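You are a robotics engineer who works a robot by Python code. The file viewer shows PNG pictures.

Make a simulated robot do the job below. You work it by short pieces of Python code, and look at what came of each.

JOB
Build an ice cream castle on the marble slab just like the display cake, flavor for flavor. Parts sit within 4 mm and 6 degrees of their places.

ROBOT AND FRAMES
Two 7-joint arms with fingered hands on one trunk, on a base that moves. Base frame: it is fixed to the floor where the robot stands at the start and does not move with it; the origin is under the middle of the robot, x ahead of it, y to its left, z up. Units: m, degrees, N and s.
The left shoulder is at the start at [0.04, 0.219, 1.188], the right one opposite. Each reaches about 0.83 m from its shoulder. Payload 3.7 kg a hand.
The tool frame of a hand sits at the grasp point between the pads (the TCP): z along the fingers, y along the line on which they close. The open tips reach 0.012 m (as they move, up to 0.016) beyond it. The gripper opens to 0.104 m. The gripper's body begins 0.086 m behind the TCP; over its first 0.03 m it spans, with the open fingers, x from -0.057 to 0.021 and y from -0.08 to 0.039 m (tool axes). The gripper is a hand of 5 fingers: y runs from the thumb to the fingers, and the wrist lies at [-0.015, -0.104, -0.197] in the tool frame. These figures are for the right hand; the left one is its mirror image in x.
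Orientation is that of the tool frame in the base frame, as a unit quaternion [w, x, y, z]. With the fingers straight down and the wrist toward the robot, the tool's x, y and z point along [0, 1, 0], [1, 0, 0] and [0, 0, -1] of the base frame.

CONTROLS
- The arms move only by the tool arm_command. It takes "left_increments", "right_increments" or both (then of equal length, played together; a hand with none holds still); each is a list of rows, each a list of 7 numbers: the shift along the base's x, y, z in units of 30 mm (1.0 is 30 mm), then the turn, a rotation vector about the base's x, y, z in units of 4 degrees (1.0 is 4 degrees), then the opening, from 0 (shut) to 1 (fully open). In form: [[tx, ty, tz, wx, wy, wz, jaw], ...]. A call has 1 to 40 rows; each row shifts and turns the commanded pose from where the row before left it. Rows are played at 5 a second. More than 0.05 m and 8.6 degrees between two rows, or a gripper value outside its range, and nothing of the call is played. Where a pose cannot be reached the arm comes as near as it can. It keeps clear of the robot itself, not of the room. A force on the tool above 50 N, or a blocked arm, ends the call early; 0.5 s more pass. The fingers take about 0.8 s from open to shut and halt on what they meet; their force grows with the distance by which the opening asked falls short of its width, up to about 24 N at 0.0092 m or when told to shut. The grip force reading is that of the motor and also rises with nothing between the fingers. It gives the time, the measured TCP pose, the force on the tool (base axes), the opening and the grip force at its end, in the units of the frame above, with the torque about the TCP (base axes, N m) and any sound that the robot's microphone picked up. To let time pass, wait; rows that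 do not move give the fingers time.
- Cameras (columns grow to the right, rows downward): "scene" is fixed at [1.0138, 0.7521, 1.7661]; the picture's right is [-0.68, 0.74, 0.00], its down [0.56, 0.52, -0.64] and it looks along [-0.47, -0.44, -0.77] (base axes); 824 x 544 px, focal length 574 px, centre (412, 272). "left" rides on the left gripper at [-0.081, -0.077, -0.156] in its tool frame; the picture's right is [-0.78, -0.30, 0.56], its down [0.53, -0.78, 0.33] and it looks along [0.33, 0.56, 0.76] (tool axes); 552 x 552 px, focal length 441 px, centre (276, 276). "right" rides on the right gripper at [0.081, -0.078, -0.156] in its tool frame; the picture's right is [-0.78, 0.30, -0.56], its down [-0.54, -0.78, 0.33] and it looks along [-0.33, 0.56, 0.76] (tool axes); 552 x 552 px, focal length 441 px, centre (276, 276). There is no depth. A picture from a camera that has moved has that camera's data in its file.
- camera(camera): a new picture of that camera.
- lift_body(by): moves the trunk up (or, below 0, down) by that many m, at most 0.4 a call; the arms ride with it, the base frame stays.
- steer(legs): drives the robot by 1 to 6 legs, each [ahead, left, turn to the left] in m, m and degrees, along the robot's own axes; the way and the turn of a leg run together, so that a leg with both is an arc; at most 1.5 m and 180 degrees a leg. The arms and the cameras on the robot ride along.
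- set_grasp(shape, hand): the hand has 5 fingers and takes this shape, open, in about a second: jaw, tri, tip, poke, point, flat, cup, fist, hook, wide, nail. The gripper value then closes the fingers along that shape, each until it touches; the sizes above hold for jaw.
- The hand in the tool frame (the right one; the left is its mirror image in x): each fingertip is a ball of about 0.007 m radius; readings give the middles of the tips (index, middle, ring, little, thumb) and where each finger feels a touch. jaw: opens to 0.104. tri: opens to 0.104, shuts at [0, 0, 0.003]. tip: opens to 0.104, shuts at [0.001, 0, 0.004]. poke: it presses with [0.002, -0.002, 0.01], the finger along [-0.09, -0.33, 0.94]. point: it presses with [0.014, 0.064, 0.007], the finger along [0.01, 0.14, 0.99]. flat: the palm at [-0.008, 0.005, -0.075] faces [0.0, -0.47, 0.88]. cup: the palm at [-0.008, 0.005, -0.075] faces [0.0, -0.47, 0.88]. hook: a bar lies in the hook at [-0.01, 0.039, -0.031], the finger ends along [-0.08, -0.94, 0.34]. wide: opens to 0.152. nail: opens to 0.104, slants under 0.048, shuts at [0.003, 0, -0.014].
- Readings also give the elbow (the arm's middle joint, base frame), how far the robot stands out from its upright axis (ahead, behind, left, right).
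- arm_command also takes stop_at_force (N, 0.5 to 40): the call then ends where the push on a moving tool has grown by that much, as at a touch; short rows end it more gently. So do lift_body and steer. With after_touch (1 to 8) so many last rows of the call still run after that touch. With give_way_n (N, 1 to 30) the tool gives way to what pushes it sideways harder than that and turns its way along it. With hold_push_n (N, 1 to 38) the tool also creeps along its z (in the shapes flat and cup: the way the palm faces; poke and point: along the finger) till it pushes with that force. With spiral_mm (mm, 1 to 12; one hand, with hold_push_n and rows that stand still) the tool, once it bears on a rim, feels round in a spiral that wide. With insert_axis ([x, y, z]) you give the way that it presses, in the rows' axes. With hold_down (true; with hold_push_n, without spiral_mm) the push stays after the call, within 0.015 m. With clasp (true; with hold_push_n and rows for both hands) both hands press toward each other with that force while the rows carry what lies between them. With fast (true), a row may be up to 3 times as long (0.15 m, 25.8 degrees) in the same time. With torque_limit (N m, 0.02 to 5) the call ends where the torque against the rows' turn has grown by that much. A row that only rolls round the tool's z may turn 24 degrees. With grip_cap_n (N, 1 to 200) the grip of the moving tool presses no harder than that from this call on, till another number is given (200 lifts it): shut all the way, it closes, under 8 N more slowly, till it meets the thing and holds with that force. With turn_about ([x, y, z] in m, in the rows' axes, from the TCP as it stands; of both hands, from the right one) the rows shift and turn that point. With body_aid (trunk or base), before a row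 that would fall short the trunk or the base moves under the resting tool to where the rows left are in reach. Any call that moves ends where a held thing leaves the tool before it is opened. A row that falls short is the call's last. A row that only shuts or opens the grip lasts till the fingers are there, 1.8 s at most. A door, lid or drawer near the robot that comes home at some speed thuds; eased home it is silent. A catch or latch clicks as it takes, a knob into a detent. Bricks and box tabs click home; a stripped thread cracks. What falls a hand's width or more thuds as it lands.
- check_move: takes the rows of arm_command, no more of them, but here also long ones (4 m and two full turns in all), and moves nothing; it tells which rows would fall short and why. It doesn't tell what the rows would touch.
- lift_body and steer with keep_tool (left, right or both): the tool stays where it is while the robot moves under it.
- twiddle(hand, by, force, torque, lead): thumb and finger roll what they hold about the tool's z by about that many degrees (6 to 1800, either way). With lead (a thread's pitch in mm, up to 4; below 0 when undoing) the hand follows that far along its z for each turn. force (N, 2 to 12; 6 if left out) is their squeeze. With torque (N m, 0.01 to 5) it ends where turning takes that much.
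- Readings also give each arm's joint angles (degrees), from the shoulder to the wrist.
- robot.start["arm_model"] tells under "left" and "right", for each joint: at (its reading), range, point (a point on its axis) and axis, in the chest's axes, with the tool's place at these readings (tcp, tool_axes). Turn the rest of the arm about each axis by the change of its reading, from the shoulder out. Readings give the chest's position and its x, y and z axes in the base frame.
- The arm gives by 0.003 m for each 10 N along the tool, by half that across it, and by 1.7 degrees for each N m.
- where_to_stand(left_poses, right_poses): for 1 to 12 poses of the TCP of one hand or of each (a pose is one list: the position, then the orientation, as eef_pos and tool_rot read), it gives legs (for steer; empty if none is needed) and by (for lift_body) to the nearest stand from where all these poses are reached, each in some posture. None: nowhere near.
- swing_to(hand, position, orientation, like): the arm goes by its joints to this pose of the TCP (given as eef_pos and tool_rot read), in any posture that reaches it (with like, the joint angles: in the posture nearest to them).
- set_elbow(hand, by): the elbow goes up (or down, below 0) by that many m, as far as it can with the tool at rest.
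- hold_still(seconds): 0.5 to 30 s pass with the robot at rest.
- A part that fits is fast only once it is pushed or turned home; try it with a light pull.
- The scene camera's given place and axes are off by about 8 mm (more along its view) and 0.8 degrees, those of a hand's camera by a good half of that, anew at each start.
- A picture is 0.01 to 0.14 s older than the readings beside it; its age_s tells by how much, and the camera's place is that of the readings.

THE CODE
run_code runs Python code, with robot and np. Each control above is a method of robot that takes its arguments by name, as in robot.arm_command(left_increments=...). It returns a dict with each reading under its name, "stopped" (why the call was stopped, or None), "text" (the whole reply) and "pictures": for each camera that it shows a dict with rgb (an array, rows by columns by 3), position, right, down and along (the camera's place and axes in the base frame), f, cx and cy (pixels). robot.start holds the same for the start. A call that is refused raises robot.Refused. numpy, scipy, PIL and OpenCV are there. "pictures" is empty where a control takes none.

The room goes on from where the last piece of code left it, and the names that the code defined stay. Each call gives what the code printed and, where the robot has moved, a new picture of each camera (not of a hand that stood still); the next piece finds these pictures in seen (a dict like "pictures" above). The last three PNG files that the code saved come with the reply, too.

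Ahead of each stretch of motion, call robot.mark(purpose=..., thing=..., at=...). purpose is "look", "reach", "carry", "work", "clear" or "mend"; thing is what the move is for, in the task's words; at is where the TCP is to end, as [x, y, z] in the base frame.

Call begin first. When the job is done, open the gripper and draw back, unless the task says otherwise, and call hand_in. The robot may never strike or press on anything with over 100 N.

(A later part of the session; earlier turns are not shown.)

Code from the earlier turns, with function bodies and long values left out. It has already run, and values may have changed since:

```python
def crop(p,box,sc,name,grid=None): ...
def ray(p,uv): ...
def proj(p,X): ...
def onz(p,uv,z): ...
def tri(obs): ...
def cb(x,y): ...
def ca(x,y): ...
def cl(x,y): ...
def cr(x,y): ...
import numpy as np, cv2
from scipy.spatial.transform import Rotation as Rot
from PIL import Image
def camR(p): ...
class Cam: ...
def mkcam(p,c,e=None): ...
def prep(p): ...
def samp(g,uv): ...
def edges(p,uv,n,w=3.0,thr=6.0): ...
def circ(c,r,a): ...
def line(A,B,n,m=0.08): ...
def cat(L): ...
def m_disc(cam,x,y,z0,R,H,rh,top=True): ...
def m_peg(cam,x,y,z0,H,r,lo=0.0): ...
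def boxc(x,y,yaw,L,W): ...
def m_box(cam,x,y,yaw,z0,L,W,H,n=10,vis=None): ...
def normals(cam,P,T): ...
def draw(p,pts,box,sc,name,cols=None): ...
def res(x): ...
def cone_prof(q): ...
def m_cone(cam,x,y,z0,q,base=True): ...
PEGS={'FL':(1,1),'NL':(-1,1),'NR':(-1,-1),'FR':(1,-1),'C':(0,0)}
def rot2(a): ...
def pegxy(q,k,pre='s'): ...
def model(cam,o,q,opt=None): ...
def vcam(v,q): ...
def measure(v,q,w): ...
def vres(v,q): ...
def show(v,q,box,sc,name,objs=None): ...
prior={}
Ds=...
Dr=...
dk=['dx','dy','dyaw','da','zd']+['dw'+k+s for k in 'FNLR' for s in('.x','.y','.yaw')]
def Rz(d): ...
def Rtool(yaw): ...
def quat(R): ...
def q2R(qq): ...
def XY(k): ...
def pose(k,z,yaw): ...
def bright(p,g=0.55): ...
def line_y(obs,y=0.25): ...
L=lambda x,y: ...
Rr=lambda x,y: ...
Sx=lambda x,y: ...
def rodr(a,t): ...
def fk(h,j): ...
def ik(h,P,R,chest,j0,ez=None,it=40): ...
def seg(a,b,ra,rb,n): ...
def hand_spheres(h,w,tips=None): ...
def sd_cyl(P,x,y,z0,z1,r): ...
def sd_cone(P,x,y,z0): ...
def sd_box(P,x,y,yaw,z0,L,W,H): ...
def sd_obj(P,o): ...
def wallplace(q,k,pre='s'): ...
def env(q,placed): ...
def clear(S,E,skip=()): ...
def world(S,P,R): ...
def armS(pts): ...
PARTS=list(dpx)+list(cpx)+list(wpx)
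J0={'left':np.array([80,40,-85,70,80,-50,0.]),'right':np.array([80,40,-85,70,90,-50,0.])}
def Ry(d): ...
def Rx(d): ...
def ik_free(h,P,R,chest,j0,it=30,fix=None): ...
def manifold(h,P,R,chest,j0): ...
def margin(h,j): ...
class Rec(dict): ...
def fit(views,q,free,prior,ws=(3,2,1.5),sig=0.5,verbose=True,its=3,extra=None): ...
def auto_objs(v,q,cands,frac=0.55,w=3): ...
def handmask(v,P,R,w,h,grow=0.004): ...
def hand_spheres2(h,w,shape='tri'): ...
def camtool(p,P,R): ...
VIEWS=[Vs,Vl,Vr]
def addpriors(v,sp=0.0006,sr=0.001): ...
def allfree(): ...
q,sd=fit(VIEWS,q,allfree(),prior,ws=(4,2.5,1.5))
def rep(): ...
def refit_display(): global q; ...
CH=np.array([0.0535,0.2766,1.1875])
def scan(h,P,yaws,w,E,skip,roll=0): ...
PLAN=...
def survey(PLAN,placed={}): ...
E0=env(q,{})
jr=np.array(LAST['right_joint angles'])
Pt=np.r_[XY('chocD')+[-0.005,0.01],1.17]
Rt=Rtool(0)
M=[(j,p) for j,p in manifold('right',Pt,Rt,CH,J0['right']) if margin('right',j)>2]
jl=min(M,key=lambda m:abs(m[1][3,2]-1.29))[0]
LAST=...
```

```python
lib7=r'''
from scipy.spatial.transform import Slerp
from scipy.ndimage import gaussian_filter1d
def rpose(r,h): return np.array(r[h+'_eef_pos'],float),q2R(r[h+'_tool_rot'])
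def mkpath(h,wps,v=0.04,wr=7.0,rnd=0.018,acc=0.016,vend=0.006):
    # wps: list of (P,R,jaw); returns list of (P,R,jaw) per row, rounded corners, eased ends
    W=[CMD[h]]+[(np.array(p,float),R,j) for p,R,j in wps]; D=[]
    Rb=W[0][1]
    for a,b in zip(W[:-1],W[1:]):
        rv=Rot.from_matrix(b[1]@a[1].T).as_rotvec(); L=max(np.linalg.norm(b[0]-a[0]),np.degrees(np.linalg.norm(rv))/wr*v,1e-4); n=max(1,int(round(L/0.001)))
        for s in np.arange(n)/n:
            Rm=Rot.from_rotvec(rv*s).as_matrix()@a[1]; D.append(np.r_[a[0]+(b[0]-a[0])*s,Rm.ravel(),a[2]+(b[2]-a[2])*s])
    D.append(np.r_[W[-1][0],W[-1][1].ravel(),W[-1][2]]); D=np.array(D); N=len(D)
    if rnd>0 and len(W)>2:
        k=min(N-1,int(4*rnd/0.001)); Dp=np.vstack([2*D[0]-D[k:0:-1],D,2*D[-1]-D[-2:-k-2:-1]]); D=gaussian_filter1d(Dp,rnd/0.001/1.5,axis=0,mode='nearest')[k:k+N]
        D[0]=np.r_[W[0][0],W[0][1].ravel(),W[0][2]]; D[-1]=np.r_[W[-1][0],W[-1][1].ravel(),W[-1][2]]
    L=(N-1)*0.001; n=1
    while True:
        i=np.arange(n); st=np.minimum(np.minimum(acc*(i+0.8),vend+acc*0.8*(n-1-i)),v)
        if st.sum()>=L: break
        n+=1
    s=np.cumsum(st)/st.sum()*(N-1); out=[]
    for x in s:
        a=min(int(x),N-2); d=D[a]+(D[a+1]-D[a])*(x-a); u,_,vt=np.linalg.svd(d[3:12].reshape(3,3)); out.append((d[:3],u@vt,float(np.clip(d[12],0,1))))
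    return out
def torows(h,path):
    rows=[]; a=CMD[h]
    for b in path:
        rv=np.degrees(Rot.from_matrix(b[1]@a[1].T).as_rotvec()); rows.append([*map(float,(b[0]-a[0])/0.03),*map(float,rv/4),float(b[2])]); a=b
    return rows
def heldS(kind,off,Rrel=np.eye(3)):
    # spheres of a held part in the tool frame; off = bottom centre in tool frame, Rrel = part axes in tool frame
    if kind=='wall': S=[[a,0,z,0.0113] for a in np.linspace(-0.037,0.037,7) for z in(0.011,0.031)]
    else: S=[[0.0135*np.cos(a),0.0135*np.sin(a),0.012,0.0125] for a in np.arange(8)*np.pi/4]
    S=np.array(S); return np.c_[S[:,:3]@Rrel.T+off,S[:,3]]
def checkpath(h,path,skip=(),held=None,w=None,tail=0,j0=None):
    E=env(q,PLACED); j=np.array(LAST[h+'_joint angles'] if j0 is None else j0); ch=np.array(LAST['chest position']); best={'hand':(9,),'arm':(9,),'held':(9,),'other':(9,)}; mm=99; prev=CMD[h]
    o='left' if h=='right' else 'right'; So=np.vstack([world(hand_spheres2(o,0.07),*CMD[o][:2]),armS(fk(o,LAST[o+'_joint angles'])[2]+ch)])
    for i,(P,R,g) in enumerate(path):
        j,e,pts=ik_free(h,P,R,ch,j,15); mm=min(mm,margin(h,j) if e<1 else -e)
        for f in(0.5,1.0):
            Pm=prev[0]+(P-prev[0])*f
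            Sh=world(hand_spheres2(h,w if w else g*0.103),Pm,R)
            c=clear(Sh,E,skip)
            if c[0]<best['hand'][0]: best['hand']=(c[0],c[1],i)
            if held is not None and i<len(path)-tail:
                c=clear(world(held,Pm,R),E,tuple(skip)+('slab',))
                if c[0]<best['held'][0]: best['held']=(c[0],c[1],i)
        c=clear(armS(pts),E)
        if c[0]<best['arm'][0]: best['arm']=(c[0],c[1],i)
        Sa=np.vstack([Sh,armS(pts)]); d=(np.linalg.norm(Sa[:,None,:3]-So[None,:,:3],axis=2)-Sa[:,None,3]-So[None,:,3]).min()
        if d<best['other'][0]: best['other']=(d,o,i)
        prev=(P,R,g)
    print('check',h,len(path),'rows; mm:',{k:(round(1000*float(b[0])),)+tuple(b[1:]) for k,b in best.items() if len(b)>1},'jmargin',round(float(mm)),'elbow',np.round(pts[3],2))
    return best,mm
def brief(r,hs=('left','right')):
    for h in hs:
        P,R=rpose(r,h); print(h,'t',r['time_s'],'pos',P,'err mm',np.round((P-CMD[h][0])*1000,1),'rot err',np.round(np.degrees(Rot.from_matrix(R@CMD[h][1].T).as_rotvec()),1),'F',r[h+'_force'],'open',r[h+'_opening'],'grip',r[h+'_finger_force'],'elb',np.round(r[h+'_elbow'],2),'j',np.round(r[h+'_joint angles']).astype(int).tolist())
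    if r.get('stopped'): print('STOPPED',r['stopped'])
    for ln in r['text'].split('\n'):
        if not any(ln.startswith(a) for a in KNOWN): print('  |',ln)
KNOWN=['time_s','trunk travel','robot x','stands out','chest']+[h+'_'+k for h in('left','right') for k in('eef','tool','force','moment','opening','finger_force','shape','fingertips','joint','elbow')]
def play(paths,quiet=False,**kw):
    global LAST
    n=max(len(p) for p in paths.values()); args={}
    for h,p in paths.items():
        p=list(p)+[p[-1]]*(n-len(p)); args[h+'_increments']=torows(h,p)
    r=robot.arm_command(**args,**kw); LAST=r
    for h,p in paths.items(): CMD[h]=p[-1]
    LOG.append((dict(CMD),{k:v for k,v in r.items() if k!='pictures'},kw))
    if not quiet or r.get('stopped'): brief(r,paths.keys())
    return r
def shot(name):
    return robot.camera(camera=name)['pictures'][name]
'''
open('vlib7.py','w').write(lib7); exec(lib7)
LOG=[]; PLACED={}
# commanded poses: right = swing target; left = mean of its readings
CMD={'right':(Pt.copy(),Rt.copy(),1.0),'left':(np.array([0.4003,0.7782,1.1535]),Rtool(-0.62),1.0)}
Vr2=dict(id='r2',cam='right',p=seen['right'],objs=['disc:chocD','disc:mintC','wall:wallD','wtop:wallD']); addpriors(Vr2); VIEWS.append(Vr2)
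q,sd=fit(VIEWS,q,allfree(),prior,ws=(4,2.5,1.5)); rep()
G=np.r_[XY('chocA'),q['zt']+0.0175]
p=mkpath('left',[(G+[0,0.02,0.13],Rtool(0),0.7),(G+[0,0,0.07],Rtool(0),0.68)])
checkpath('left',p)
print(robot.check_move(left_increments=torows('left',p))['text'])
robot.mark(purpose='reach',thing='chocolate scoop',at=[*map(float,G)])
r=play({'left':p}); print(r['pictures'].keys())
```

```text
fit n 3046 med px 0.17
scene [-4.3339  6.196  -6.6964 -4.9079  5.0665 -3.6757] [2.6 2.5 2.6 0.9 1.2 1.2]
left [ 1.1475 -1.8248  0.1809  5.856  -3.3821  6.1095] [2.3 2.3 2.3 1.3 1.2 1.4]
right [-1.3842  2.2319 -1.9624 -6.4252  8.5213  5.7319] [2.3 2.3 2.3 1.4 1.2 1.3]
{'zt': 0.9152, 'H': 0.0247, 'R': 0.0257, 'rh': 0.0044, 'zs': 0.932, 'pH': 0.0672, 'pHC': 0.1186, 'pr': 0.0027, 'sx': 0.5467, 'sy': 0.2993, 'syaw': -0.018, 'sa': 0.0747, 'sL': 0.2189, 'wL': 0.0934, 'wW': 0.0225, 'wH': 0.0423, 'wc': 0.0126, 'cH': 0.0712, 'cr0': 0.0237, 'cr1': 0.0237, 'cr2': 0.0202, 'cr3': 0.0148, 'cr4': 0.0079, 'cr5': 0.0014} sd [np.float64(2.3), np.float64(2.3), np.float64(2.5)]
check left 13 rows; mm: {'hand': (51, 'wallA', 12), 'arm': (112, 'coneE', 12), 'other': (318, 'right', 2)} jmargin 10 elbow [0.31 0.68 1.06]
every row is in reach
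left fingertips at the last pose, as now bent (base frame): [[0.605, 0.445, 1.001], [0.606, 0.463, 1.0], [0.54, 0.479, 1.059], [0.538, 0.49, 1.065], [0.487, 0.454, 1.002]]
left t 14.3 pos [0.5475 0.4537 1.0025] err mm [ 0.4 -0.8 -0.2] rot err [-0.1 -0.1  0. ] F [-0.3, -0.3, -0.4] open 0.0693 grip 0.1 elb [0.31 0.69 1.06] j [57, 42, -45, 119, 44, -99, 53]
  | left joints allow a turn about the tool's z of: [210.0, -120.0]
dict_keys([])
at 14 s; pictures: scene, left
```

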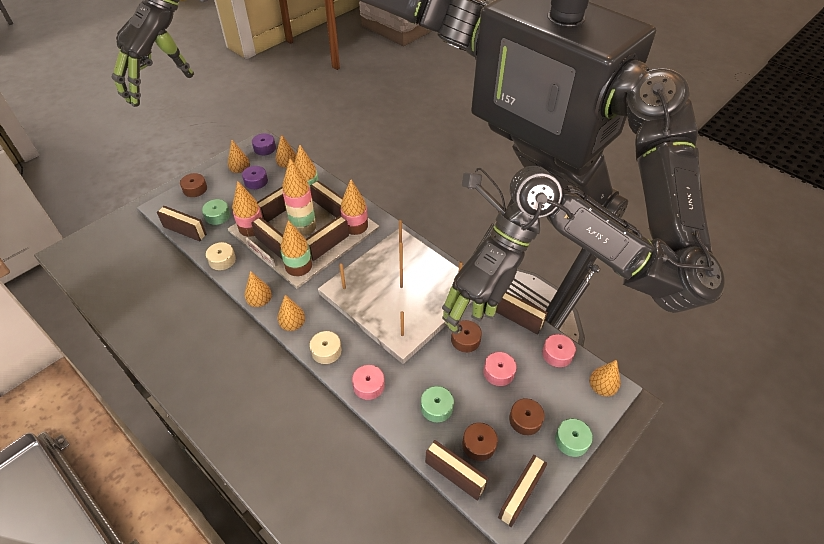

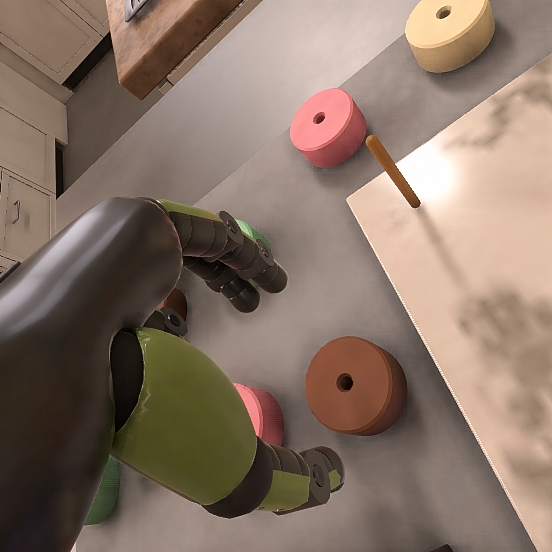

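```python
lib8=r'''
def static_objs():
    o=['slab:s']
    for k in PEGS:
        n=sum(1 for a,t in PLACED.items() if t and t[0]==k and a[:4]!='wall')
        cone=any(t and t[0]==k and a[:4]=='cone' for a,t in PLACED.items())
        if not cone: o.append('peg:'+k+(':%d'%n if n else ''))
    for k in PARTS:
        if k not in PLACED: o+=['wall:'+k,'wtop:'+k] if k[:4]=='wall' else ['cone:'+k] if k[:4]=='cone' else ['disc:'+k]
    return o
def occl(cam,P,E,own,extraS=None):
    # True where the sight line to P is blocked by another object
    s=np.r_[np.linspace(0.004,0.06,15),np.linspace(0.065,0.2,20)]; d=cam.t-P; d/=np.linalg.norm(d,axis=1)[:,None]
    X=(P[:,None,:]+s[None,:,None]*d[:,None,:]).reshape(-1,3); m=np.zeros(len(X),bool)
    for k,o in E.items():
        if k not in own: m|=sd_obj(X,o)<0.0008
    return m.reshape(len(P),-1).any(1)
def measure(v,q,w):
    cam=vcam(v,q); v['m']={}
    for o in v['objs']:
        P,T=model(cam,o,q); uv,n=normals(cam,P,T); e,ok=edges(v['p'],uv,n,w)
        if v.get('mask') is not None and not o.startswith('h'):
            H,W=v['mask'].shape; ok&=~v['mask'][np.clip(uv[:,1].astype(int),0,H-1),np.clip(uv[:,0].astype(int),0,W-1)]
        if v.get('hmask') is not None and o.startswith('h'):
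            H,W=v['hmask'].shape; ok&=~v['hmask'][np.clip(uv[:,1].astype(int),0,H-1),np.clip(uv[:,0].astype(int),0,W-1)]
        if v.get('E') is not None and not o.startswith('h'):
            oc=v.setdefault('oc',{})
            if o not in oc or len(oc[o])!=len(P):
                t,nm=o.split(':')[:2]; own=['slab','dboard',nm,'peg'+nm]+[a for a,tt in v.get('placed',{}).items() if tt and tt[0]==nm]
                oc[o]=occl(cam,P,v['E'],own)
            ok&=~oc[o]
        v['m'][o]=(e,n,ok)
NV=[0]
def newview(h,p,w,held=None,extra=()):
    NV[0]+=1; v=dict(id=h[0]+'v%d'%NV[0],cam=h,p=p,E=env(q,PLACED),placed=dict(PLACED),cmd=CMD[h],read=rpose(LAST,h)); addpriors(v,0.0007,0.0015)
    P,R=CMD[h][:2]; m=handmask(v,P,R,w,h,0.003); v['hmask']=handmask(v,P,R,w,h,0.001)
    if held is not None:
        cam=vcam(v,q); mm=m.astype(np.uint8)
        for s in world(held,P,R):
            u=cam.proj(s[:3]); cv2.circle(mm,(int(u[0]),int(u[1])),int((s[3]+0.006)*cam.f/((s[:3]-cam.t)@cam.R[:,2])),1,-1)
        m=mm>0
    v['mask']=m; cam=vcam(v,q); objs=[]
    for o in list(static_objs())+list(extra):
        X=model(cam,o,q)[0]
        if ((X-cam.t)@cam.R[:,2]).min()<0.03: continue
        uv=cam.proj(X); ins=(uv>4).all(1)&(uv<548).all(1)
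        if ins.sum()>=8: objs.append(o)
    v['objs']=objs; measure(v,q,3); v['objs']=[o for o in objs if v['m'][o][2].sum()>=8]; v.pop('m')
    return v
def ek(v): return [v['id']+'_e'+str(i) for i in range(6)]
def showm(v,name,sc=2,box=(0,0,552,552)):
    cam=vcam(v,q); a=[];b=[]
    for o,(e,n,ok) in v['m'].items():
        uv=cam.proj(model(cam,o,q)[0])
        if len(uv)==len(ok): a.append(uv[ok]); b.append(uv[~ok])
    return draw(v['p'],[np.vstack(a),np.vstack(b)],box,sc,name,cols=[(0,255,255),(255,0,0)])
'''
open('vlib8.py','w').write(lib8); exec(lib8)
v=newview('left',seen['left'],0.069); print(v['objs']); VIEWS.append(v)
q,_=fit([v],q,ek(v),prior,ws=(5,3))
q,sd=fit(VIEWS,q,allfree(),prior,ws=(2.5,1.5)); rep(); print(np.array([q[k] for k in ek(v)])*1000, XY('chocA'))
showm(v,'a.png')
# simulate elbow over the left hand's job
def simseq(h,j,seq):
    ch=np.array(LAST['chest position']); P,R,_,_=fk(h,j); P=P+ch; out=[]; E=env(q,{})
    for nm,P2,R2 in seq:
        mm=99; cl=9
        for s in np.linspace(0,1,9)[1:]:
            Pi=P+(P2-P)*s+[0,0,0.09*np.sin(np.pi*s)]; Ri=Rot.from_rotvec(Rot.from_matrix(R2@R.T).as_rotvec()*s).as_matrix()@R
            j,e,pts=ik_free(h,Pi,Ri,ch,j,15); mm=min(mm,margin(h,j)); cl=min(cl,clear(armS(pts),E)[0])
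        out.append(f"{nm}:ez{pts[3,2]:.2f}/m{mm:.0f}/c{cl*1000:.0f}"); P,R=P2,R2
    print(' '.join(out))
def GP(k,yaw,roll=0): return (k,np.r_[XY(k),q['zt']+(0.031 if k[:4]=='wall' else 0.0175)],Rtool(yaw)@Ry(roll))
def PP(t,lv,yaw,roll=0): return (t,np.r_[XY(t),q['zs']+lv*q['H']+0.0175],Rtool(yaw)@Ry(roll))
def PW(t,yaw,roll=0): return (t,np.r_[wallplace(q,t)[0],q['zs']+0.031],Rtool(yaw)@Ry(roll))
seqL=[GP('chocA',0),PP('NL',0,-20),GP('chocC',15),PP('NR',0,-15),GP('chocB',-60),PP('FL',0,-30),GP('vanA',0,-27),PP('C',0,0,-27),GP('mintA',0,-22),PP('C',1,0,-22),GP('pinkA',-20),PP('FR',1,-20),GP('mintB',-20),PP('FL',1,-20),GP('pinkB',-20),PP('NL',1,-20),GP('wallB',6),PW('F',0),GP('wallC',-83,25),PW('L',-90,25),GP('wallA',8),PW('N',0),GP('pinkC',-30),PP('C',3,-30),GP('coneA',-25),PP('FL',2,-30),GP('coneE',-30),PP('NL',2,-30)]
jl0=np.array(LAST['left_joint angles'])
simseq('left',jl0,seqL)
M=manifold('left',CMD['left'][0],CMD['left'][1],np.array(LAST['chest position']),jl0)
for ez in(1.15,1.22,1.28):
    j=min([m for m in M if margin('left',m[0])>5],key=lambda m:abs(m[1][3,2]-ez))[0]; print(ez,np.round(j)); simseq('left',j,seqL)
```

```text
['slab:s', 'peg:FL', 'disc:pinkA', 'disc:chocA', 'disc:pinkB', 'disc:vanA']
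fit n 196 med px 0.278
fit n 3241 med px 0.167
scene [-5.9019  5.9592 -7.3333 -5.3624  6.4532 -2.282 ] [2.6 2.5 2.5 0.9 1.2 1.1]
left [ 0.7432 -1.501   0.1833  6.6672 -3.0025  7.6038] [2.3 2.3 2.3 1.2 1.1 1.3]
right [-1.6388  2.4612 -1.8557 -7.1957  9.5109  7.3722] [2.3 2.3 2.3 1.4 1.2 1.2]
{'zt': 0.9146, 'H': 0.0246, 'R': 0.0258, 'rh': 0.0044, 'zs': 0.9313, 'pH': 0.0675, 'pHC': 0.1186, 'pr': 0.0028, 'sx': 0.5467, 'sy': 0.2991, 'syaw': -0.0197, 'sa': 0.0749, 'sL': 0.2191, 'wL': 0.0936, 'wW': 0.0226, 'wH': 0.0423, 'wc': 0.0126, 'cH': 0.0713, 'cr0': 0.0238, 'cr1': 0.0238, 'cr2': 0.0201, 'cr3': 0.0146, 'cr4': 0.0078, 'cr5': 0.0013} sd [np.float64(2.3), np.float64(2.3), np.float64(2.4)]
[-0.3852  0.2654  0.513   0.2808  0.006   0.1311] [0.5473 0.4543]
chocA:ez1.04/m10/c100 NL:ez1.03/m13/c108 chocC:ez1.06/m15/c87 NR:ez1.03/m7/c45 chocB:ez1.11/m16/c69 FL:ez1.06/m35/c89 vanA:ez1.05/m35/c53 C:ez1.00/m30/c61 mintA:ez1.05/m31/c55 C:ez1.02/m30/c77 pinkA:ez1.08/m29/c88 FR:ez1.09/m32/c69 mintB:ez1.11/m28/c97 FL:ez1.08/m33/c94 pinkB:ez1.08/m29/c102 NL:ez1.06/m14/c117 wallB:ez1.10/m20/c88 F:ez1.07/m23/c69 wallC:ez1.13/m25/c102 L:ez1.08/m35/c109 wallA:ez1.08/m5/c129 N:ez1.06/m-2/c80 pinkC:ez1.16/m7/c93 C:ez1.09/m20/c102 coneA:ez1.12/m14/c31 FL:ez1.09/m21/c66 coneE:ez1.21/m30/c114 NL:ez1.06/m14/c115
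1.15 [ 78.  51. -73. 118.  54. -84.  64.]
chocA:ez1.12/m25/c117 NL:ez1.12/m14/c134 chocC:ez1.14/m15/c106 NR:ez1.11/m21/c111 chocB:ez1.13/m27/c100 FL:ez1.14/m45/c120 vanA:ez1.11/m42/c59 C:ez1.10/m30/c80 mintA:ez1.12/m31/c89 C:ez1.13/m30/c110 pinkA:ez1.15/m34/c102 FR:ez1.17/m36/c79 mintB:ez1.17/m42/c110 FL:ez1.17/m45/c126 pinkB:ez1.16/m35/c120 NL:ez1.17/m14/c155 wallB:ez1.16/m20/c126 F:ez1.18/m39/c69 wallC:ez1.15/m25/c112 L:ez1.16/m35/c134 wallA:ez1.16/m5/c163 N:ez1.17/m5/c144 pinkC:ez1.18/m11/c121 C:ez1.20/m20/c154 coneA:ez1.15/m16/c41 FL:ez1.18/m24/c81 coneE:ez1.19/m30/c134 NL:ez1.17/m14/c161
1.22 [ 98.  52. -97. 118.  59. -73.  72.]
chocA:ez1.18/m26/c117 NL:ez1.19/m14/c134 chocC:ez1.19/m15/c116 NR:ez1.20/m23/c134 chocB:ez1.16/m27/c115 FL:ez1.22/m38/c121 vanA:ez1.17/m40/c59 C:ez1.20/m30/c80 mintA:ez1.20/m31/c115 C:ez1.25/m30/c110 pinkA:ez1.21/m31/c102 FR:ez1.28/m27/c79 mintB:ez1.22/m19/c110 FL:ez1.29/m19/c126 pinkB:ez1.25/m11/c127 NL:ez1.30/m13/c155 wallB:ez1.23/m16/c154 F:ez1.31/m16/c69 wallC:ez1.17/m12/c112 L:ez1.25/m26/c134 wallA:ez1.25/m5/c163 N:ez1.29/m5/c155 pinkC:ez1.20/m11/c121 C:ez1.32/m15/c154 coneA:ez1.18/m14/c52 FL:ez1.28/m22/c92 coneE:ez1.17/m16/c134 NL:ez1.29/m14/c161
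1.28 [ 118.   47. -122.  118.   64.  -60.   79.]
chocA:ez1.25/m22/c117 NL:ez1.27/m14/c134 chocC:ez1.24/m15/c121 NR:ez1.28/m18/c134 chocB:ez1.17/m25/c125 FL:ez1.30/m10/c121 vanA:ez1.23/m13/c59 C:ez1.29/m-2/c80 mintA:ez1.32/m-31/c115 C:ez1.33/m-31/c110 pinkA:ez1.25/m-3/c102 FR:ez1.35/m1/c79 mintB:ez1.25/m-6/c110 FL:ez1.37/m-9/c126 pinkB:ez1.34/m-20/c127 NL:ez1.43/m-33/c155 wallB:ez1.26/m-33/c154 F:ez1.37/m-18/c69 wallC:ez1.17/m-19/c112 L:ez1.27/m20/c134 wallA:ez1.27/m5/c163 N:ez1.31/m5/c155 pinkC:ez1.21/m-0/c121 C:ez1.35/m3/c154 coneA:ez1.19/m14/c54 FL:ez1.30/m19/c94 coneE:ez1.16/m7/c134 NL:ez1.31/m11/c161
at 14 s; pictures: a.png
```

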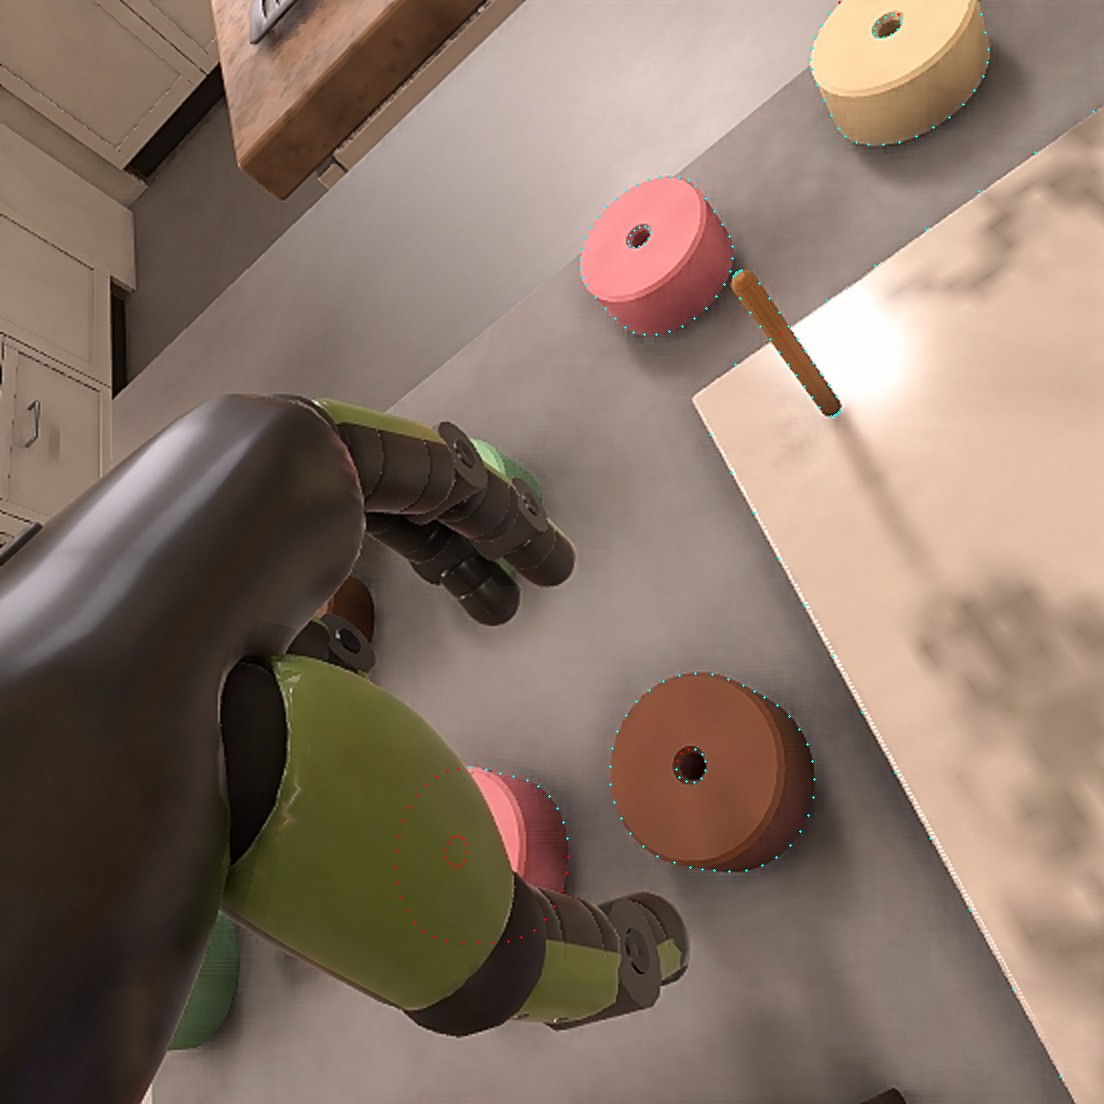

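```python
def tipoverlay(h,p,r,name,box=(200,200,400,520),sc=4):
    v=dict(id='tmp',cam=h,p=p); cam=vcam(v,q); P,R=CMD[h][:2]; pts=[]
    for i in(0,1,4):
        c=P+R@np.array(r[h+'_fingertips'][i]); d=c-cam.t; d/=np.linalg.norm(d); a=np.cross(d,[0,0,1]);a/=np.linalg.norm(a);b=np.cross(d,a); t=np.linspace(0,2*np.pi,30)
        pts.append(cam.proj(c+0.007*(np.outer(np.cos(t),a)+np.outer(np.sin(t),b))))
    return draw(p,pts,box,sc,name)
print(LAST['left_fingertips'])
a=tipoverlay('left',seen['left'],LAST,None,(200,200,370,540),3)
b=tipoverlay('right',Vr2['p'],LAST,None,(180,200,350,540),3)
Image.fromarray(np.hstack([a,b])).save('a.png')
robot.mark(purpose='reach',thing='chocolate scoop (elbow up, clear of the table)',at=[*map(float,G)])
r=robot.set_elbow(hand='left',by=0.10); LAST=r; brief(r,['left'])
```

```text
[[-0.0093, 0.0418, 0.0039], [0.0091, 0.0422, 0.0046], [0.0257, -0.0073, -0.0546], [0.0357, -0.0078, -0.062], [0.0002, -0.0437, 0.0029]]
left t 15.8 pos [0.5474 0.4541 1.0028] err mm [ 0.3 -0.4  0.1] rot err [-0.1 -0.1  0. ] F [0.3, 0.3, 0.3] open 0.0693 grip 0.1 elb [0.31 0.73 1.17] j [84, 52, -80, 119, 56, -82, 67]
at 16 s; pictures: scene, a.png
```

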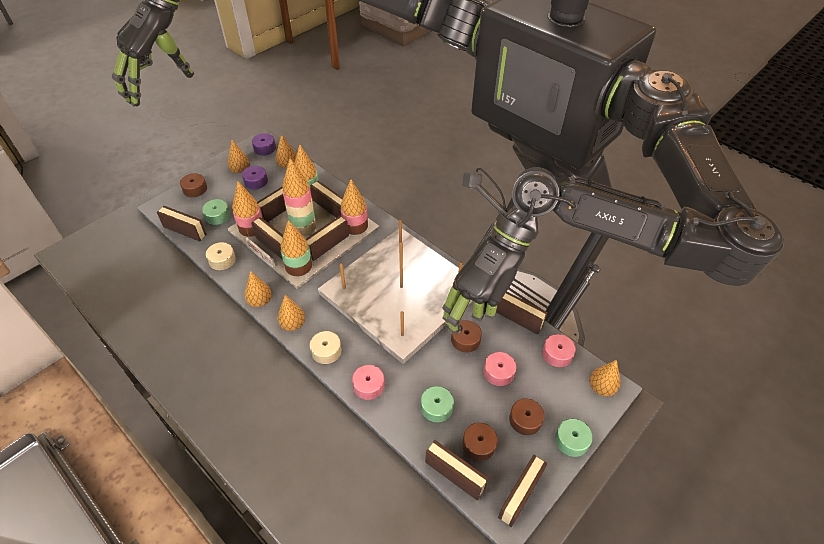

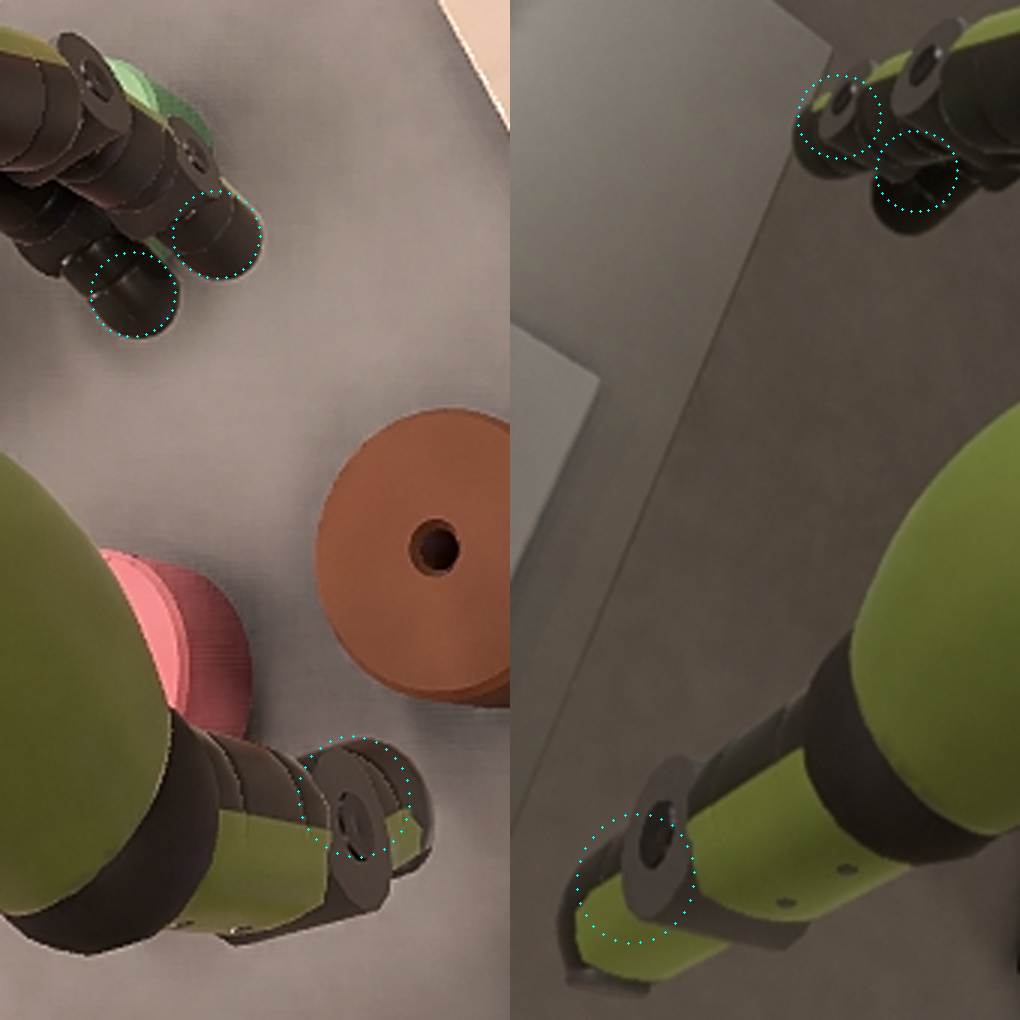

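```python
lib9=r'''
NOM={'right':dict(position=np.array([0.081,-0.0775,-0.156]),right=np.array([-0.7754,0.2977,-0.5568]),down=np.array([-0.5364,-0.7759,0.3321]),along=np.array([-0.3332,0.5562,0.7613]))}
NOM['left']={k:v*[-1,1,1]*(-1 if k=='right' else 1) for k,v in NOM['right'].items()}
def toolp(h,p): return dict(NOM[h],f=p['f'],cx=p['cx'],cy=p['cy'],rgb=p['rgb'])
if '_model0' not in globals(): _model0=model
def model(cam,o,q,opt=None):
    a=o.split(':')
    if a[0]=='tip':
        c=np.array([float(x) for x in a[1:4]]); d=c-cam.t; d/=np.linalg.norm(d); u=cam.R[:,0]-d*(d@cam.R[:,0]); u/=np.linalg.norm(u); w=np.cross(d,u)
        t=np.radians(float(a[4])+np.linspace(-55,55,9)); return c+q['tipr']*(np.outer(np.cos(t),u)+np.outer(np.sin(t),w)),-np.outer(np.sin(t),u)+np.outer(np.cos(t),w)
    if a[0][0]=='h':
        # held part: pose in the tool frame, seen by a camera given in the tool frame
        Rr=Rot.from_rotvec([q['h.a'],q['h.b'],q['h.c']]).as_matrix()@HR[0]; t=np.array([q['h.x'],q['h.y'],q['h.z']])
        c2=Cam(Rr.T@cam.R,Rr.T@(cam.t-t),cam.f,cam.cx,cam.cy)
        if a[0]=='hdisc': P,T=m_disc(c2,0,0,0,q['R'],q['H'],q['rh'])
        elif a[0]=='hcone': P,T=m_cone(c2,0,0,0,q)
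        elif a[0]=='hwall':
            D=boxc(0,0,0,q['wL'],q['wc']); z=q['wH']
            P,T=cat([m_box(c2,0,0,0,0,q['wL'],q['wW'],q['wH'],n=16),line((*D[0],z),(*D[1],z),16),line((*D[2],z),(*D[3],z),16),line((*D[1],z),(*D[2],z),5,0.2),line((*D[3],z),(*D[0],z),5,0.2)])
        return P@Rr.T+t,T@Rr.T
    return _model0(cam,o,q)
HR=[np.eye(3)]
def tipview(h,p,tips):
    NV[0]+=1; return dict(id='t%d'%NV[0],cam=h,p=toolp(h,p),objs=['tip:%f:%f:%f:%f'%(*t,55 if h=='left' else 125) for t in tips[:2]],w=0.12)
'''
open('vlib9.py','w').write(lib9); exec(lib9)
q['tipr']=0.0072
TVl=tipview('left',v['p'],[[-0.0089,0.0417,0.0039],[0.0090,0.0421,0.0046]])
TVr=tipview('right',Vr2['p'],[[0.0087,0.0584,0.0037],[-0.0090,0.0588,0.0043]])
qq=dict(q); qq['right1']-=0.003
measure(TVr,qq,3); TVr['frozen']=True
qq,_=fit([TVr],qq,['right0','right1'],{},ws=(3,)); measure(TVr,qq,2); measure(TVl,q,2.5); TVl['frozen']=True
TIPV=[TVl,TVr]
q,sd=fit(VIEWS+TIPV,q,allfree(),prior,ws=(8,3,1.5)) if False else fit(VIEWS+TIPV,q,allfree(),prior,ws=(2.5,2,1.5),its=5); rep()
a=tipoverlay('left',toolp('left',v['p']),dict(left_fingertips=[[-0.0089,0.0417,0.0039],[0.009,0.0421,0.0046],0,0,[0,-0.0437,0.003]]),None,(200,200,370,540),3) if False else showm(TVl,None,4,(200,200,330,330))
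b=showm(TVr,None,4,(230,200,360,330)); Image.fromarray(np.hstack([a,b])).save('a.png')
print(XY('chocA'),XY('chocD'))
```

```text
fit n 18 med px 0.121
fit n 3310 med px 0.163
scene [-6.614   6.8304 -8.7329 -5.9235  5.8082 -2.5339] [1.7 1.5 1.2 0.9 1.1 1. ]
left [ 0.1509 -2.8709  1.3853  6.128  -2.8304  7.0752] [0.5 0.9 1.4 1.2 1.1 1.2]
right [-0.7697  0.1689 -0.7715 -7.0121  9.1334  6.958 ] [0.4 0.4 1.4 1.3 1.1 1.1]
{'zt': 0.9143, 'H': 0.0247, 'R': 0.0258, 'rh': 0.0045, 'zs': 0.931, 'pH': 0.0676, 'pHC': 0.1188, 'pr': 0.0028, 'sx': 0.5489, 'sy': 0.2992, 'syaw': -0.019, 'sa': 0.0749, 'sL': 0.2192, 'wL': 0.0937, 'wW': 0.0227, 'wH': 0.0422, 'wc': 0.0126, 'cH': 0.0713, 'cr0': 0.0239, 'cr1': 0.0238, 'cr2': 0.0201, 'cr3': 0.0147, 'cr4': 0.0078, 'cr5': 0.0013} sd [np.float64(1.1), np.float64(0.6), np.float64(1.3)]
[0.5494 0.4545] [ 0.6464 -0.228 ]
at 16 s; pictures: a.png
```

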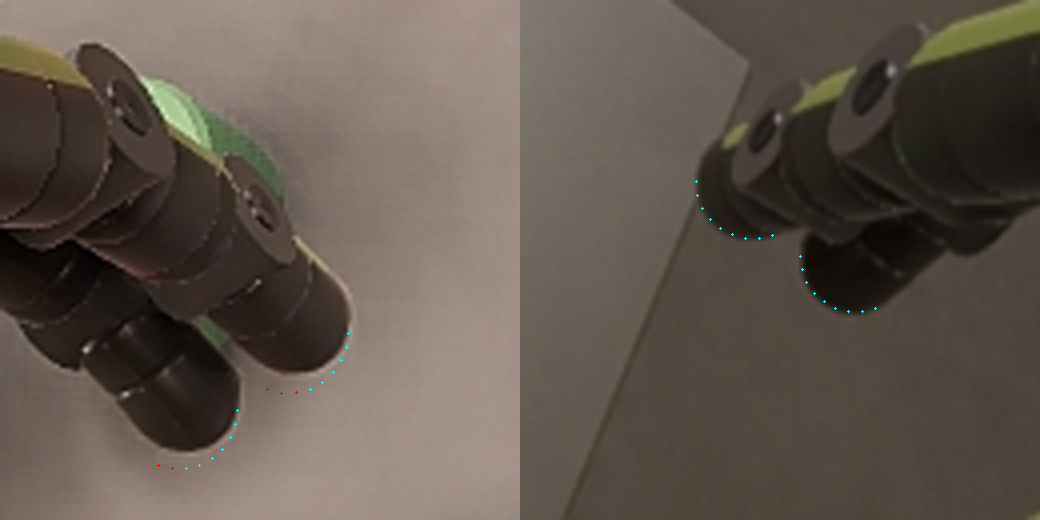

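```python
print('cam in cmd tool',camtool(v['p'],*v['cmd'][:2])[0],'in read tool',camtool(v['p'],*v['read'])[0], np.degrees(Rot.from_matrix(camtool(v['p'],*v['cmd'][:2])[1]@camR(NOM['left']).T).as_rotvec()))
qq=dict(q); qq['left1']+=0.0022
qq,_=fit([dict(TVl,frozen=False)],qq,['left0','left1'],{},ws=(4,3,2)); measure(TVl,qq,2); print(qq['left0'],qq['left1'])
q,sd=fit(VIEWS+TIPV,q,allfree(),prior,ws=(2.5,2,1.5),its=6); rep()
a=showm(TVl,None,4,(200,200,330,330)); b=showm(TVr,None,4,(230,200,360,330)); Image.fromarray(np.hstack([a,b])).save('a.png')
print(XY('chocA'),XY('chocD'))
for vv in VIEWS[1:]: print(vv['id'],np.array([q[k] for k in ek(vv)])*1000)
```

```text
cam in cmd tool [-0.0807 -0.0788 -0.1566] in read tool [-0.0801 -0.079  -0.1568] [-0.0957 -0.043  -0.072 ]
fit n 18 med px 0.204
-0.00021315445303731772 -0.0006846909527763846
fit n 3335 med px 0.163
scene [-4.2989  6.3866 -9.2264 -5.6493  5.1306 -3.2275] [1.3 1.5 1.1 0.9 1.  0.9]
left [-0.1423 -1.0961  0.2636  5.6557 -3.0794  6.3009] [0.4 0.4 1.2 1.1 1.  1.1]
right [-0.8793  0.3299 -2.4659 -7.0483  8.5773  6.2132] [0.5 0.4 1.1 1.3 1.1 1. ]
{'zt': 0.9147, 'H': 0.0247, 'R': 0.0258, 'rh': 0.0045, 'zs': 0.9314, 'pH': 0.0676, 'pHC': 0.119, 'pr': 0.0028, 'sx': 0.5474, 'sy': 0.3, 'syaw': -0.0181, 'sa': 0.0749, 'sL': 0.2193, 'wL': 0.0938, 'wW': 0.0226, 'wH': 0.0422, 'wc': 0.0126, 'cH': 0.0713, 'cr0': 0.0239, 'cr1': 0.0238, 'cr2': 0.0201, 'cr3': 0.0147, 'cr4': 0.0078, 'cr5': 0.0013} sd [np.float64(0.8), np.float64(0.5), np.float64(1.2)]
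[0.5477 0.4554] [ 0.6455 -0.2276]
l0 [ 0.0127  0.1087  0.3024 -0.3507 -0.216   0.8746]
r0 [-0.307  -0.263  -0.7589 -0.2993  1.0935 -0.7324]
l1 [ 0.5516 -0.3179 -0.3515  0.3881 -0.203  -1.28  ]
r1 [-1.334   0.1229  0.159   0.0541  0.5951  0.0824]
r2 [ 0.9305  0.1129  0.1653  0.1741 -1.2457  0.1549]
lv1 [ 0.0975  0.2768  0.631   0.3825 -0.2248  0.1828]
at 16 s; pictures: a.png
```

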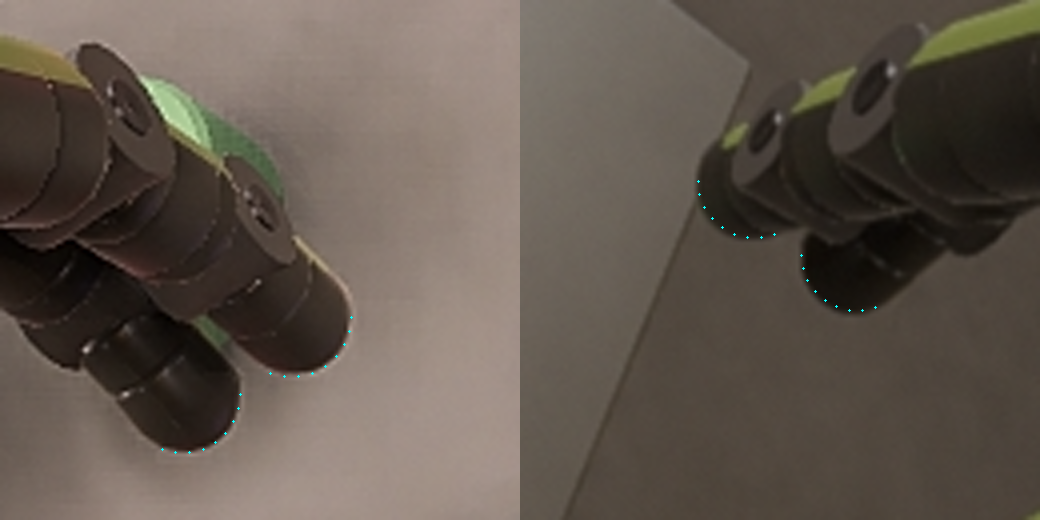

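```python
GZ=0.0175
G=np.r_[XY('chocA'),q['zt']+GZ]
robot.mark(purpose='reach',thing='chocolate scoop',at=[*map(float,G)])
p=mkpath('left',[(G,Rtool(0),0.66)]); checkpath('left',p,skip=('chocA',))
p=p+[(G,Rtool(0),0.66),(G,Rtool(0),0.0)]
r=play({'left':p},grip_cap_n=10); print(r['text'])
```

```text
check left 5 rows; mm: {'hand': (27, 'wallA', 4), 'arm': (117, 'pegNL', 4), 'other': (318, 'right', 4)} jmargin 26 elbow [0.3  0.73 1.14]
left t 18.8 pos [0.5465 0.4549 0.9334] err mm [-1.2 -0.5  1.2] rot err [-0.1 -0.1  0. ] F [-0.2, 0.4, 0.0] open 0.0448 grip 9.8 elb [0.3  0.73 1.14] j [76, 52, -83, 118, 46, -76, 70]
  | left_mean force: [0.18, -0.17, 0.05]
  | left_touch: [[-0.0079, 0.0251, 0.0038], [0.0073, 0.0249, 0.0037], -, -, [-0.0008, -0.0249, 0.0031]]
  | right_mean force: [-0.08, 0.05, 0.05]
  | left joints allow a turn about the tool's z of: [210.0, -120.0]
time_s: 18.8
left_eef_pos: [0.5465, 0.4549, 0.9334]
left_tool_rot: [0.001, 0.707, 0.707, 0.0]
left_force: [-0.2, 0.4, 0.0]
left_mean force: [0.18, -0.17, 0.05]
left_moment: [0.02, 0.02, -0.01]
left_opening: 0.0448
left_finger_force: 9.8
left_shape: tri
left_fingertips: [[-0.0088, 0.0296, 0.0036], [0.009, 0.0291, 0.0038], [0.0251, -0.0069, -0.0595], [0.0362, -0.0073, -0.0654], [-0.0002, -0.0301, 0.0032]]
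left_touch: [[-0.0079, 0.0251, 0.0038], [0.0073, 0.0249, 0.0037], -, -, [-0.0008, -0.0249, 0.0031]]
left_joint angles: [75.7, 52.3, -83.2, 117.8, 45.6, -75.5, 70.2]
left_elbow: [0.3021, 0.7303, 1.1368]
right_eef_pos: [0.6413, -0.219, 1.1689]
right_tool_rot: [0.001, 0.706, 0.708, -0.001]
right_force: [0.6, -1.0, -0.5]
right_mean force: [-0.08, 0.05, 0.05]
right_moment: [-0.01, 0.0, 0.01]
right_opening: 0.102
right_finger_force: 0.1
right_shape: tri
right_fingertips: [[0.0086, 0.0586, 0.0039], [-0.0089, 0.0591, 0.004], [-0.0252, -0.0073, -0.0546], [-0.036, -0.0089, -0.0608], [0.0, -0.0603, 0.0021]]
right_joint angles: [121.1, 55.9, -107.1, 55.0, 100.5, -70.0, -3.0]
right_elbow: [0.2567, -0.1951, 1.2785]
left joints allow a turn about the tool's z of: [210.0, -120.0]
trunk travel left (down, up): [-0.425, 0.046]
robot x, y, heading: [0.0541, 0.275, -0.7]
stands out: [0.671, 0.328, 0.522, 0.549]
chest position: [0.056, 0.2732, 1.1856]
chest axes: [[0.9999, -0.0101, -0.0024], [0.0101, 0.9999, 0.0008], [0.0024, -0.0008, 1.0]]
at 19 s; pictures: scene, left
```

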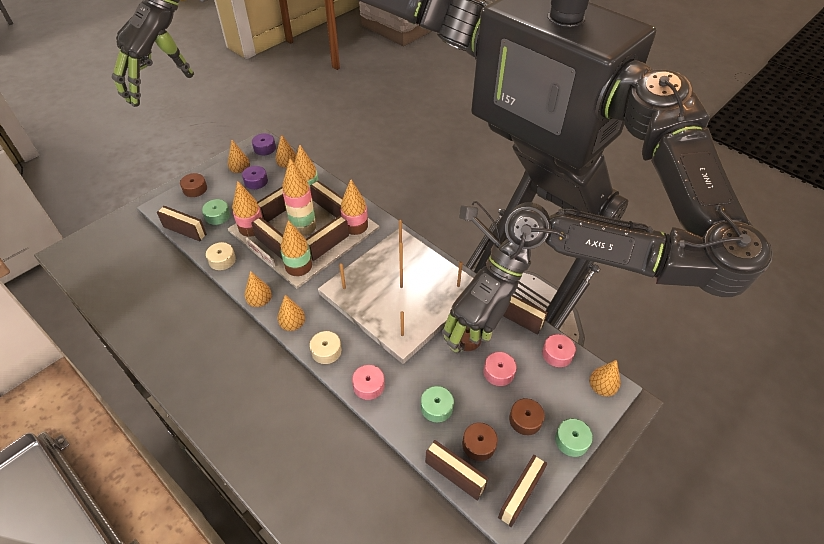

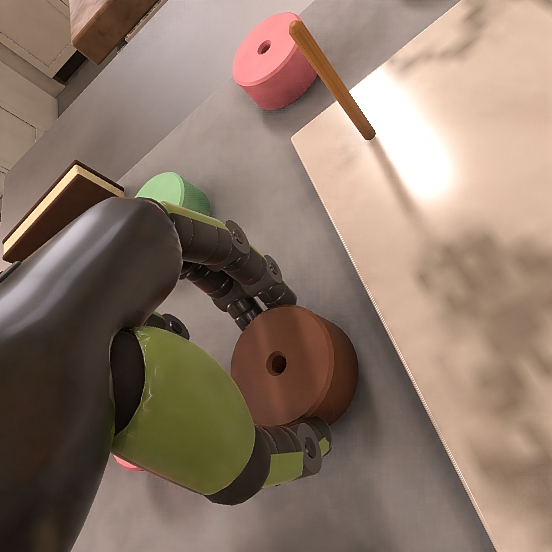

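```python
lib10=r'''
HK=['h.x','h.y','h.z','h.a','h.b','h.c']
HELD={}
def hset(h):
    H=HELD[h]; HR[0]=H['R']; q.update(zip(HK,[*H['t'],0,0,0]))
def fitheld(h,p,w,st=0.003,sr=0.03,ws=(6,4,2.5,1.5),name=None):
    global q
    H=HELD[h]; hset(h); v=dict(id='hv',cam=h,p=toolp(h,p),objs=['h'+H['kind']+':x'])
    v['hmask']=occmask(v,h,w)
    pr={k:(q[k],st if i<3 else sr) for i,k in enumerate(HK)}
    q,s=fit([v],q,HK,pr,ws=ws,verbose=False); r=vres(v,q)
    t=np.array([q[k] for k in HK[:3]]); Rr=Rot.from_rotvec([q[k] for k in HK[3:]]).as_matrix()@H['R']
    Rw=CMD[h][1]@Rr
    print('held',H['kind'],'t mm',np.round(t*1000,2),'moved',np.round((t-H['t'])*1000,2),'tilt(world xy) deg',np.round(np.degrees(Rw[:2,2]),2),'n',len(r),'med',round(float(np.median(np.abs(r))),2),'sd',np.round([s[k]*1000 for k in HK],2))
    im=showm(v,name,3,(130,230,420,470))
    H['t'],H['R']=t,Rr; return im
def occmask(v,h,w):
    # only the thumb and palm lie between camera and part
    cam=vcam(v,q); y=w/2+0.007; S=np.vstack([seg((0,-y,0.003),(0.004,-0.028-0.45*y,-0.04),0.009,0.012,8),seg((0.004,-0.028-0.45*y,-0.04),(0.004,-0.038,-0.105),0.012,0.017,8)])
    if h=='left': S[:,0]*=-1
    m=np.zeros((552,552),np.uint8)
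    for s in S:
        u=cam.proj(s[:3]); cv2.circle(m,(int(u[0]),int(u[1])),int((s[3]+0.001)*cam.f/((s[:3]-cam.t)@cam.R[:,2])),1,-1)
    return m>0
def grabbed(h,k,gz):
    P,R=CMD[h][:2]; kind='wall' if k[:4]=='wall' else 'cone' if k[:4]=='cone' else 'disc'
    Rw=Rz(np.degrees(q[k+'.yaw'])) if kind=='wall' else np.eye(3)
    HELD[h]=dict(k=k,kind=kind,t=R.T@(np.r_[XY(k),q['zt']]-P),R=R.T@Rw); PLACED[k]=None
def hS(h): H=HELD[h]; return heldS(H['kind'],H['t'],H['R'])
def toolpose(v):
    # true tool pose of a fitted view, in the calibrated world
    cam=vcam(v,q); ct=vcam(dict(id='none',cam=v['cam'],p=toolp(v['cam'],v['p'])),q); R=cam.R@ct.R.T; return cam.t-R@ct.t,R
def locate(h,p,w,extra=(),keep=True,name=None):
    global q
    v=newview(h,p,w,held=hS(h) if h in HELD else None,extra=extra)
    q,s=fit([v],q,ek(v),prior,ws=(5,3,2,1.5),verbose=False); r=vres(v,q); P,R=toolpose(v)
    print('view',v['id'],'n',len(r),'med',round(float(np.median(np.abs(r))),2),'tool-cmd mm',np.round((P-CMD[h][0])*1000,2),'rot',np.round(np.degrees(Rot.from_matrix(R@CMD[h][1].T).as_rotvec()),2),'tool-read',np.round((P-v['read'][0])*1000,1),'sd',np.round([s[k]*1000 for k in ek(v)],2))
    if keep: VIEWS.append(v)
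    v['im']=showm(v,name,2)
    return v,P,R
'''
open('vlib10.py','w').write(lib10); exec(lib10)
grabbed('left','chocA',GZ)
fitheld('left',seen['left'],0.045,name='a.png')
v,P,R=locate('left',seen['left'],0.045,name='b.png')
print('part bottom in world',P+R@HELD['left']['t'],'was',XY('chocA'),q['zt'])
```

```text
held disc t mm [-2.12 -2.91 15.04] moved [-2.12 -2.91 -2.46] tilt(world xy) deg [-2.78 -1.47] n 28 med 0.28 sd [ 0.17  0.27  0.49 10.21  9.27 29.99]
view lv4 n 97 med 0.22 tool-cmd mm [-1.02  0.8   1.86] rot [-0.05 -0.15  0.01] tool-read [0.2 1.3 0.7] sd [0.25 0.17 0.21 0.96 0.68 0.48]
part bottom in world [0.5439 0.4541 0.919 ] was [0.5477 0.4554] 0.9147004816721817
at 19 s; pictures: a.png, b.png
```

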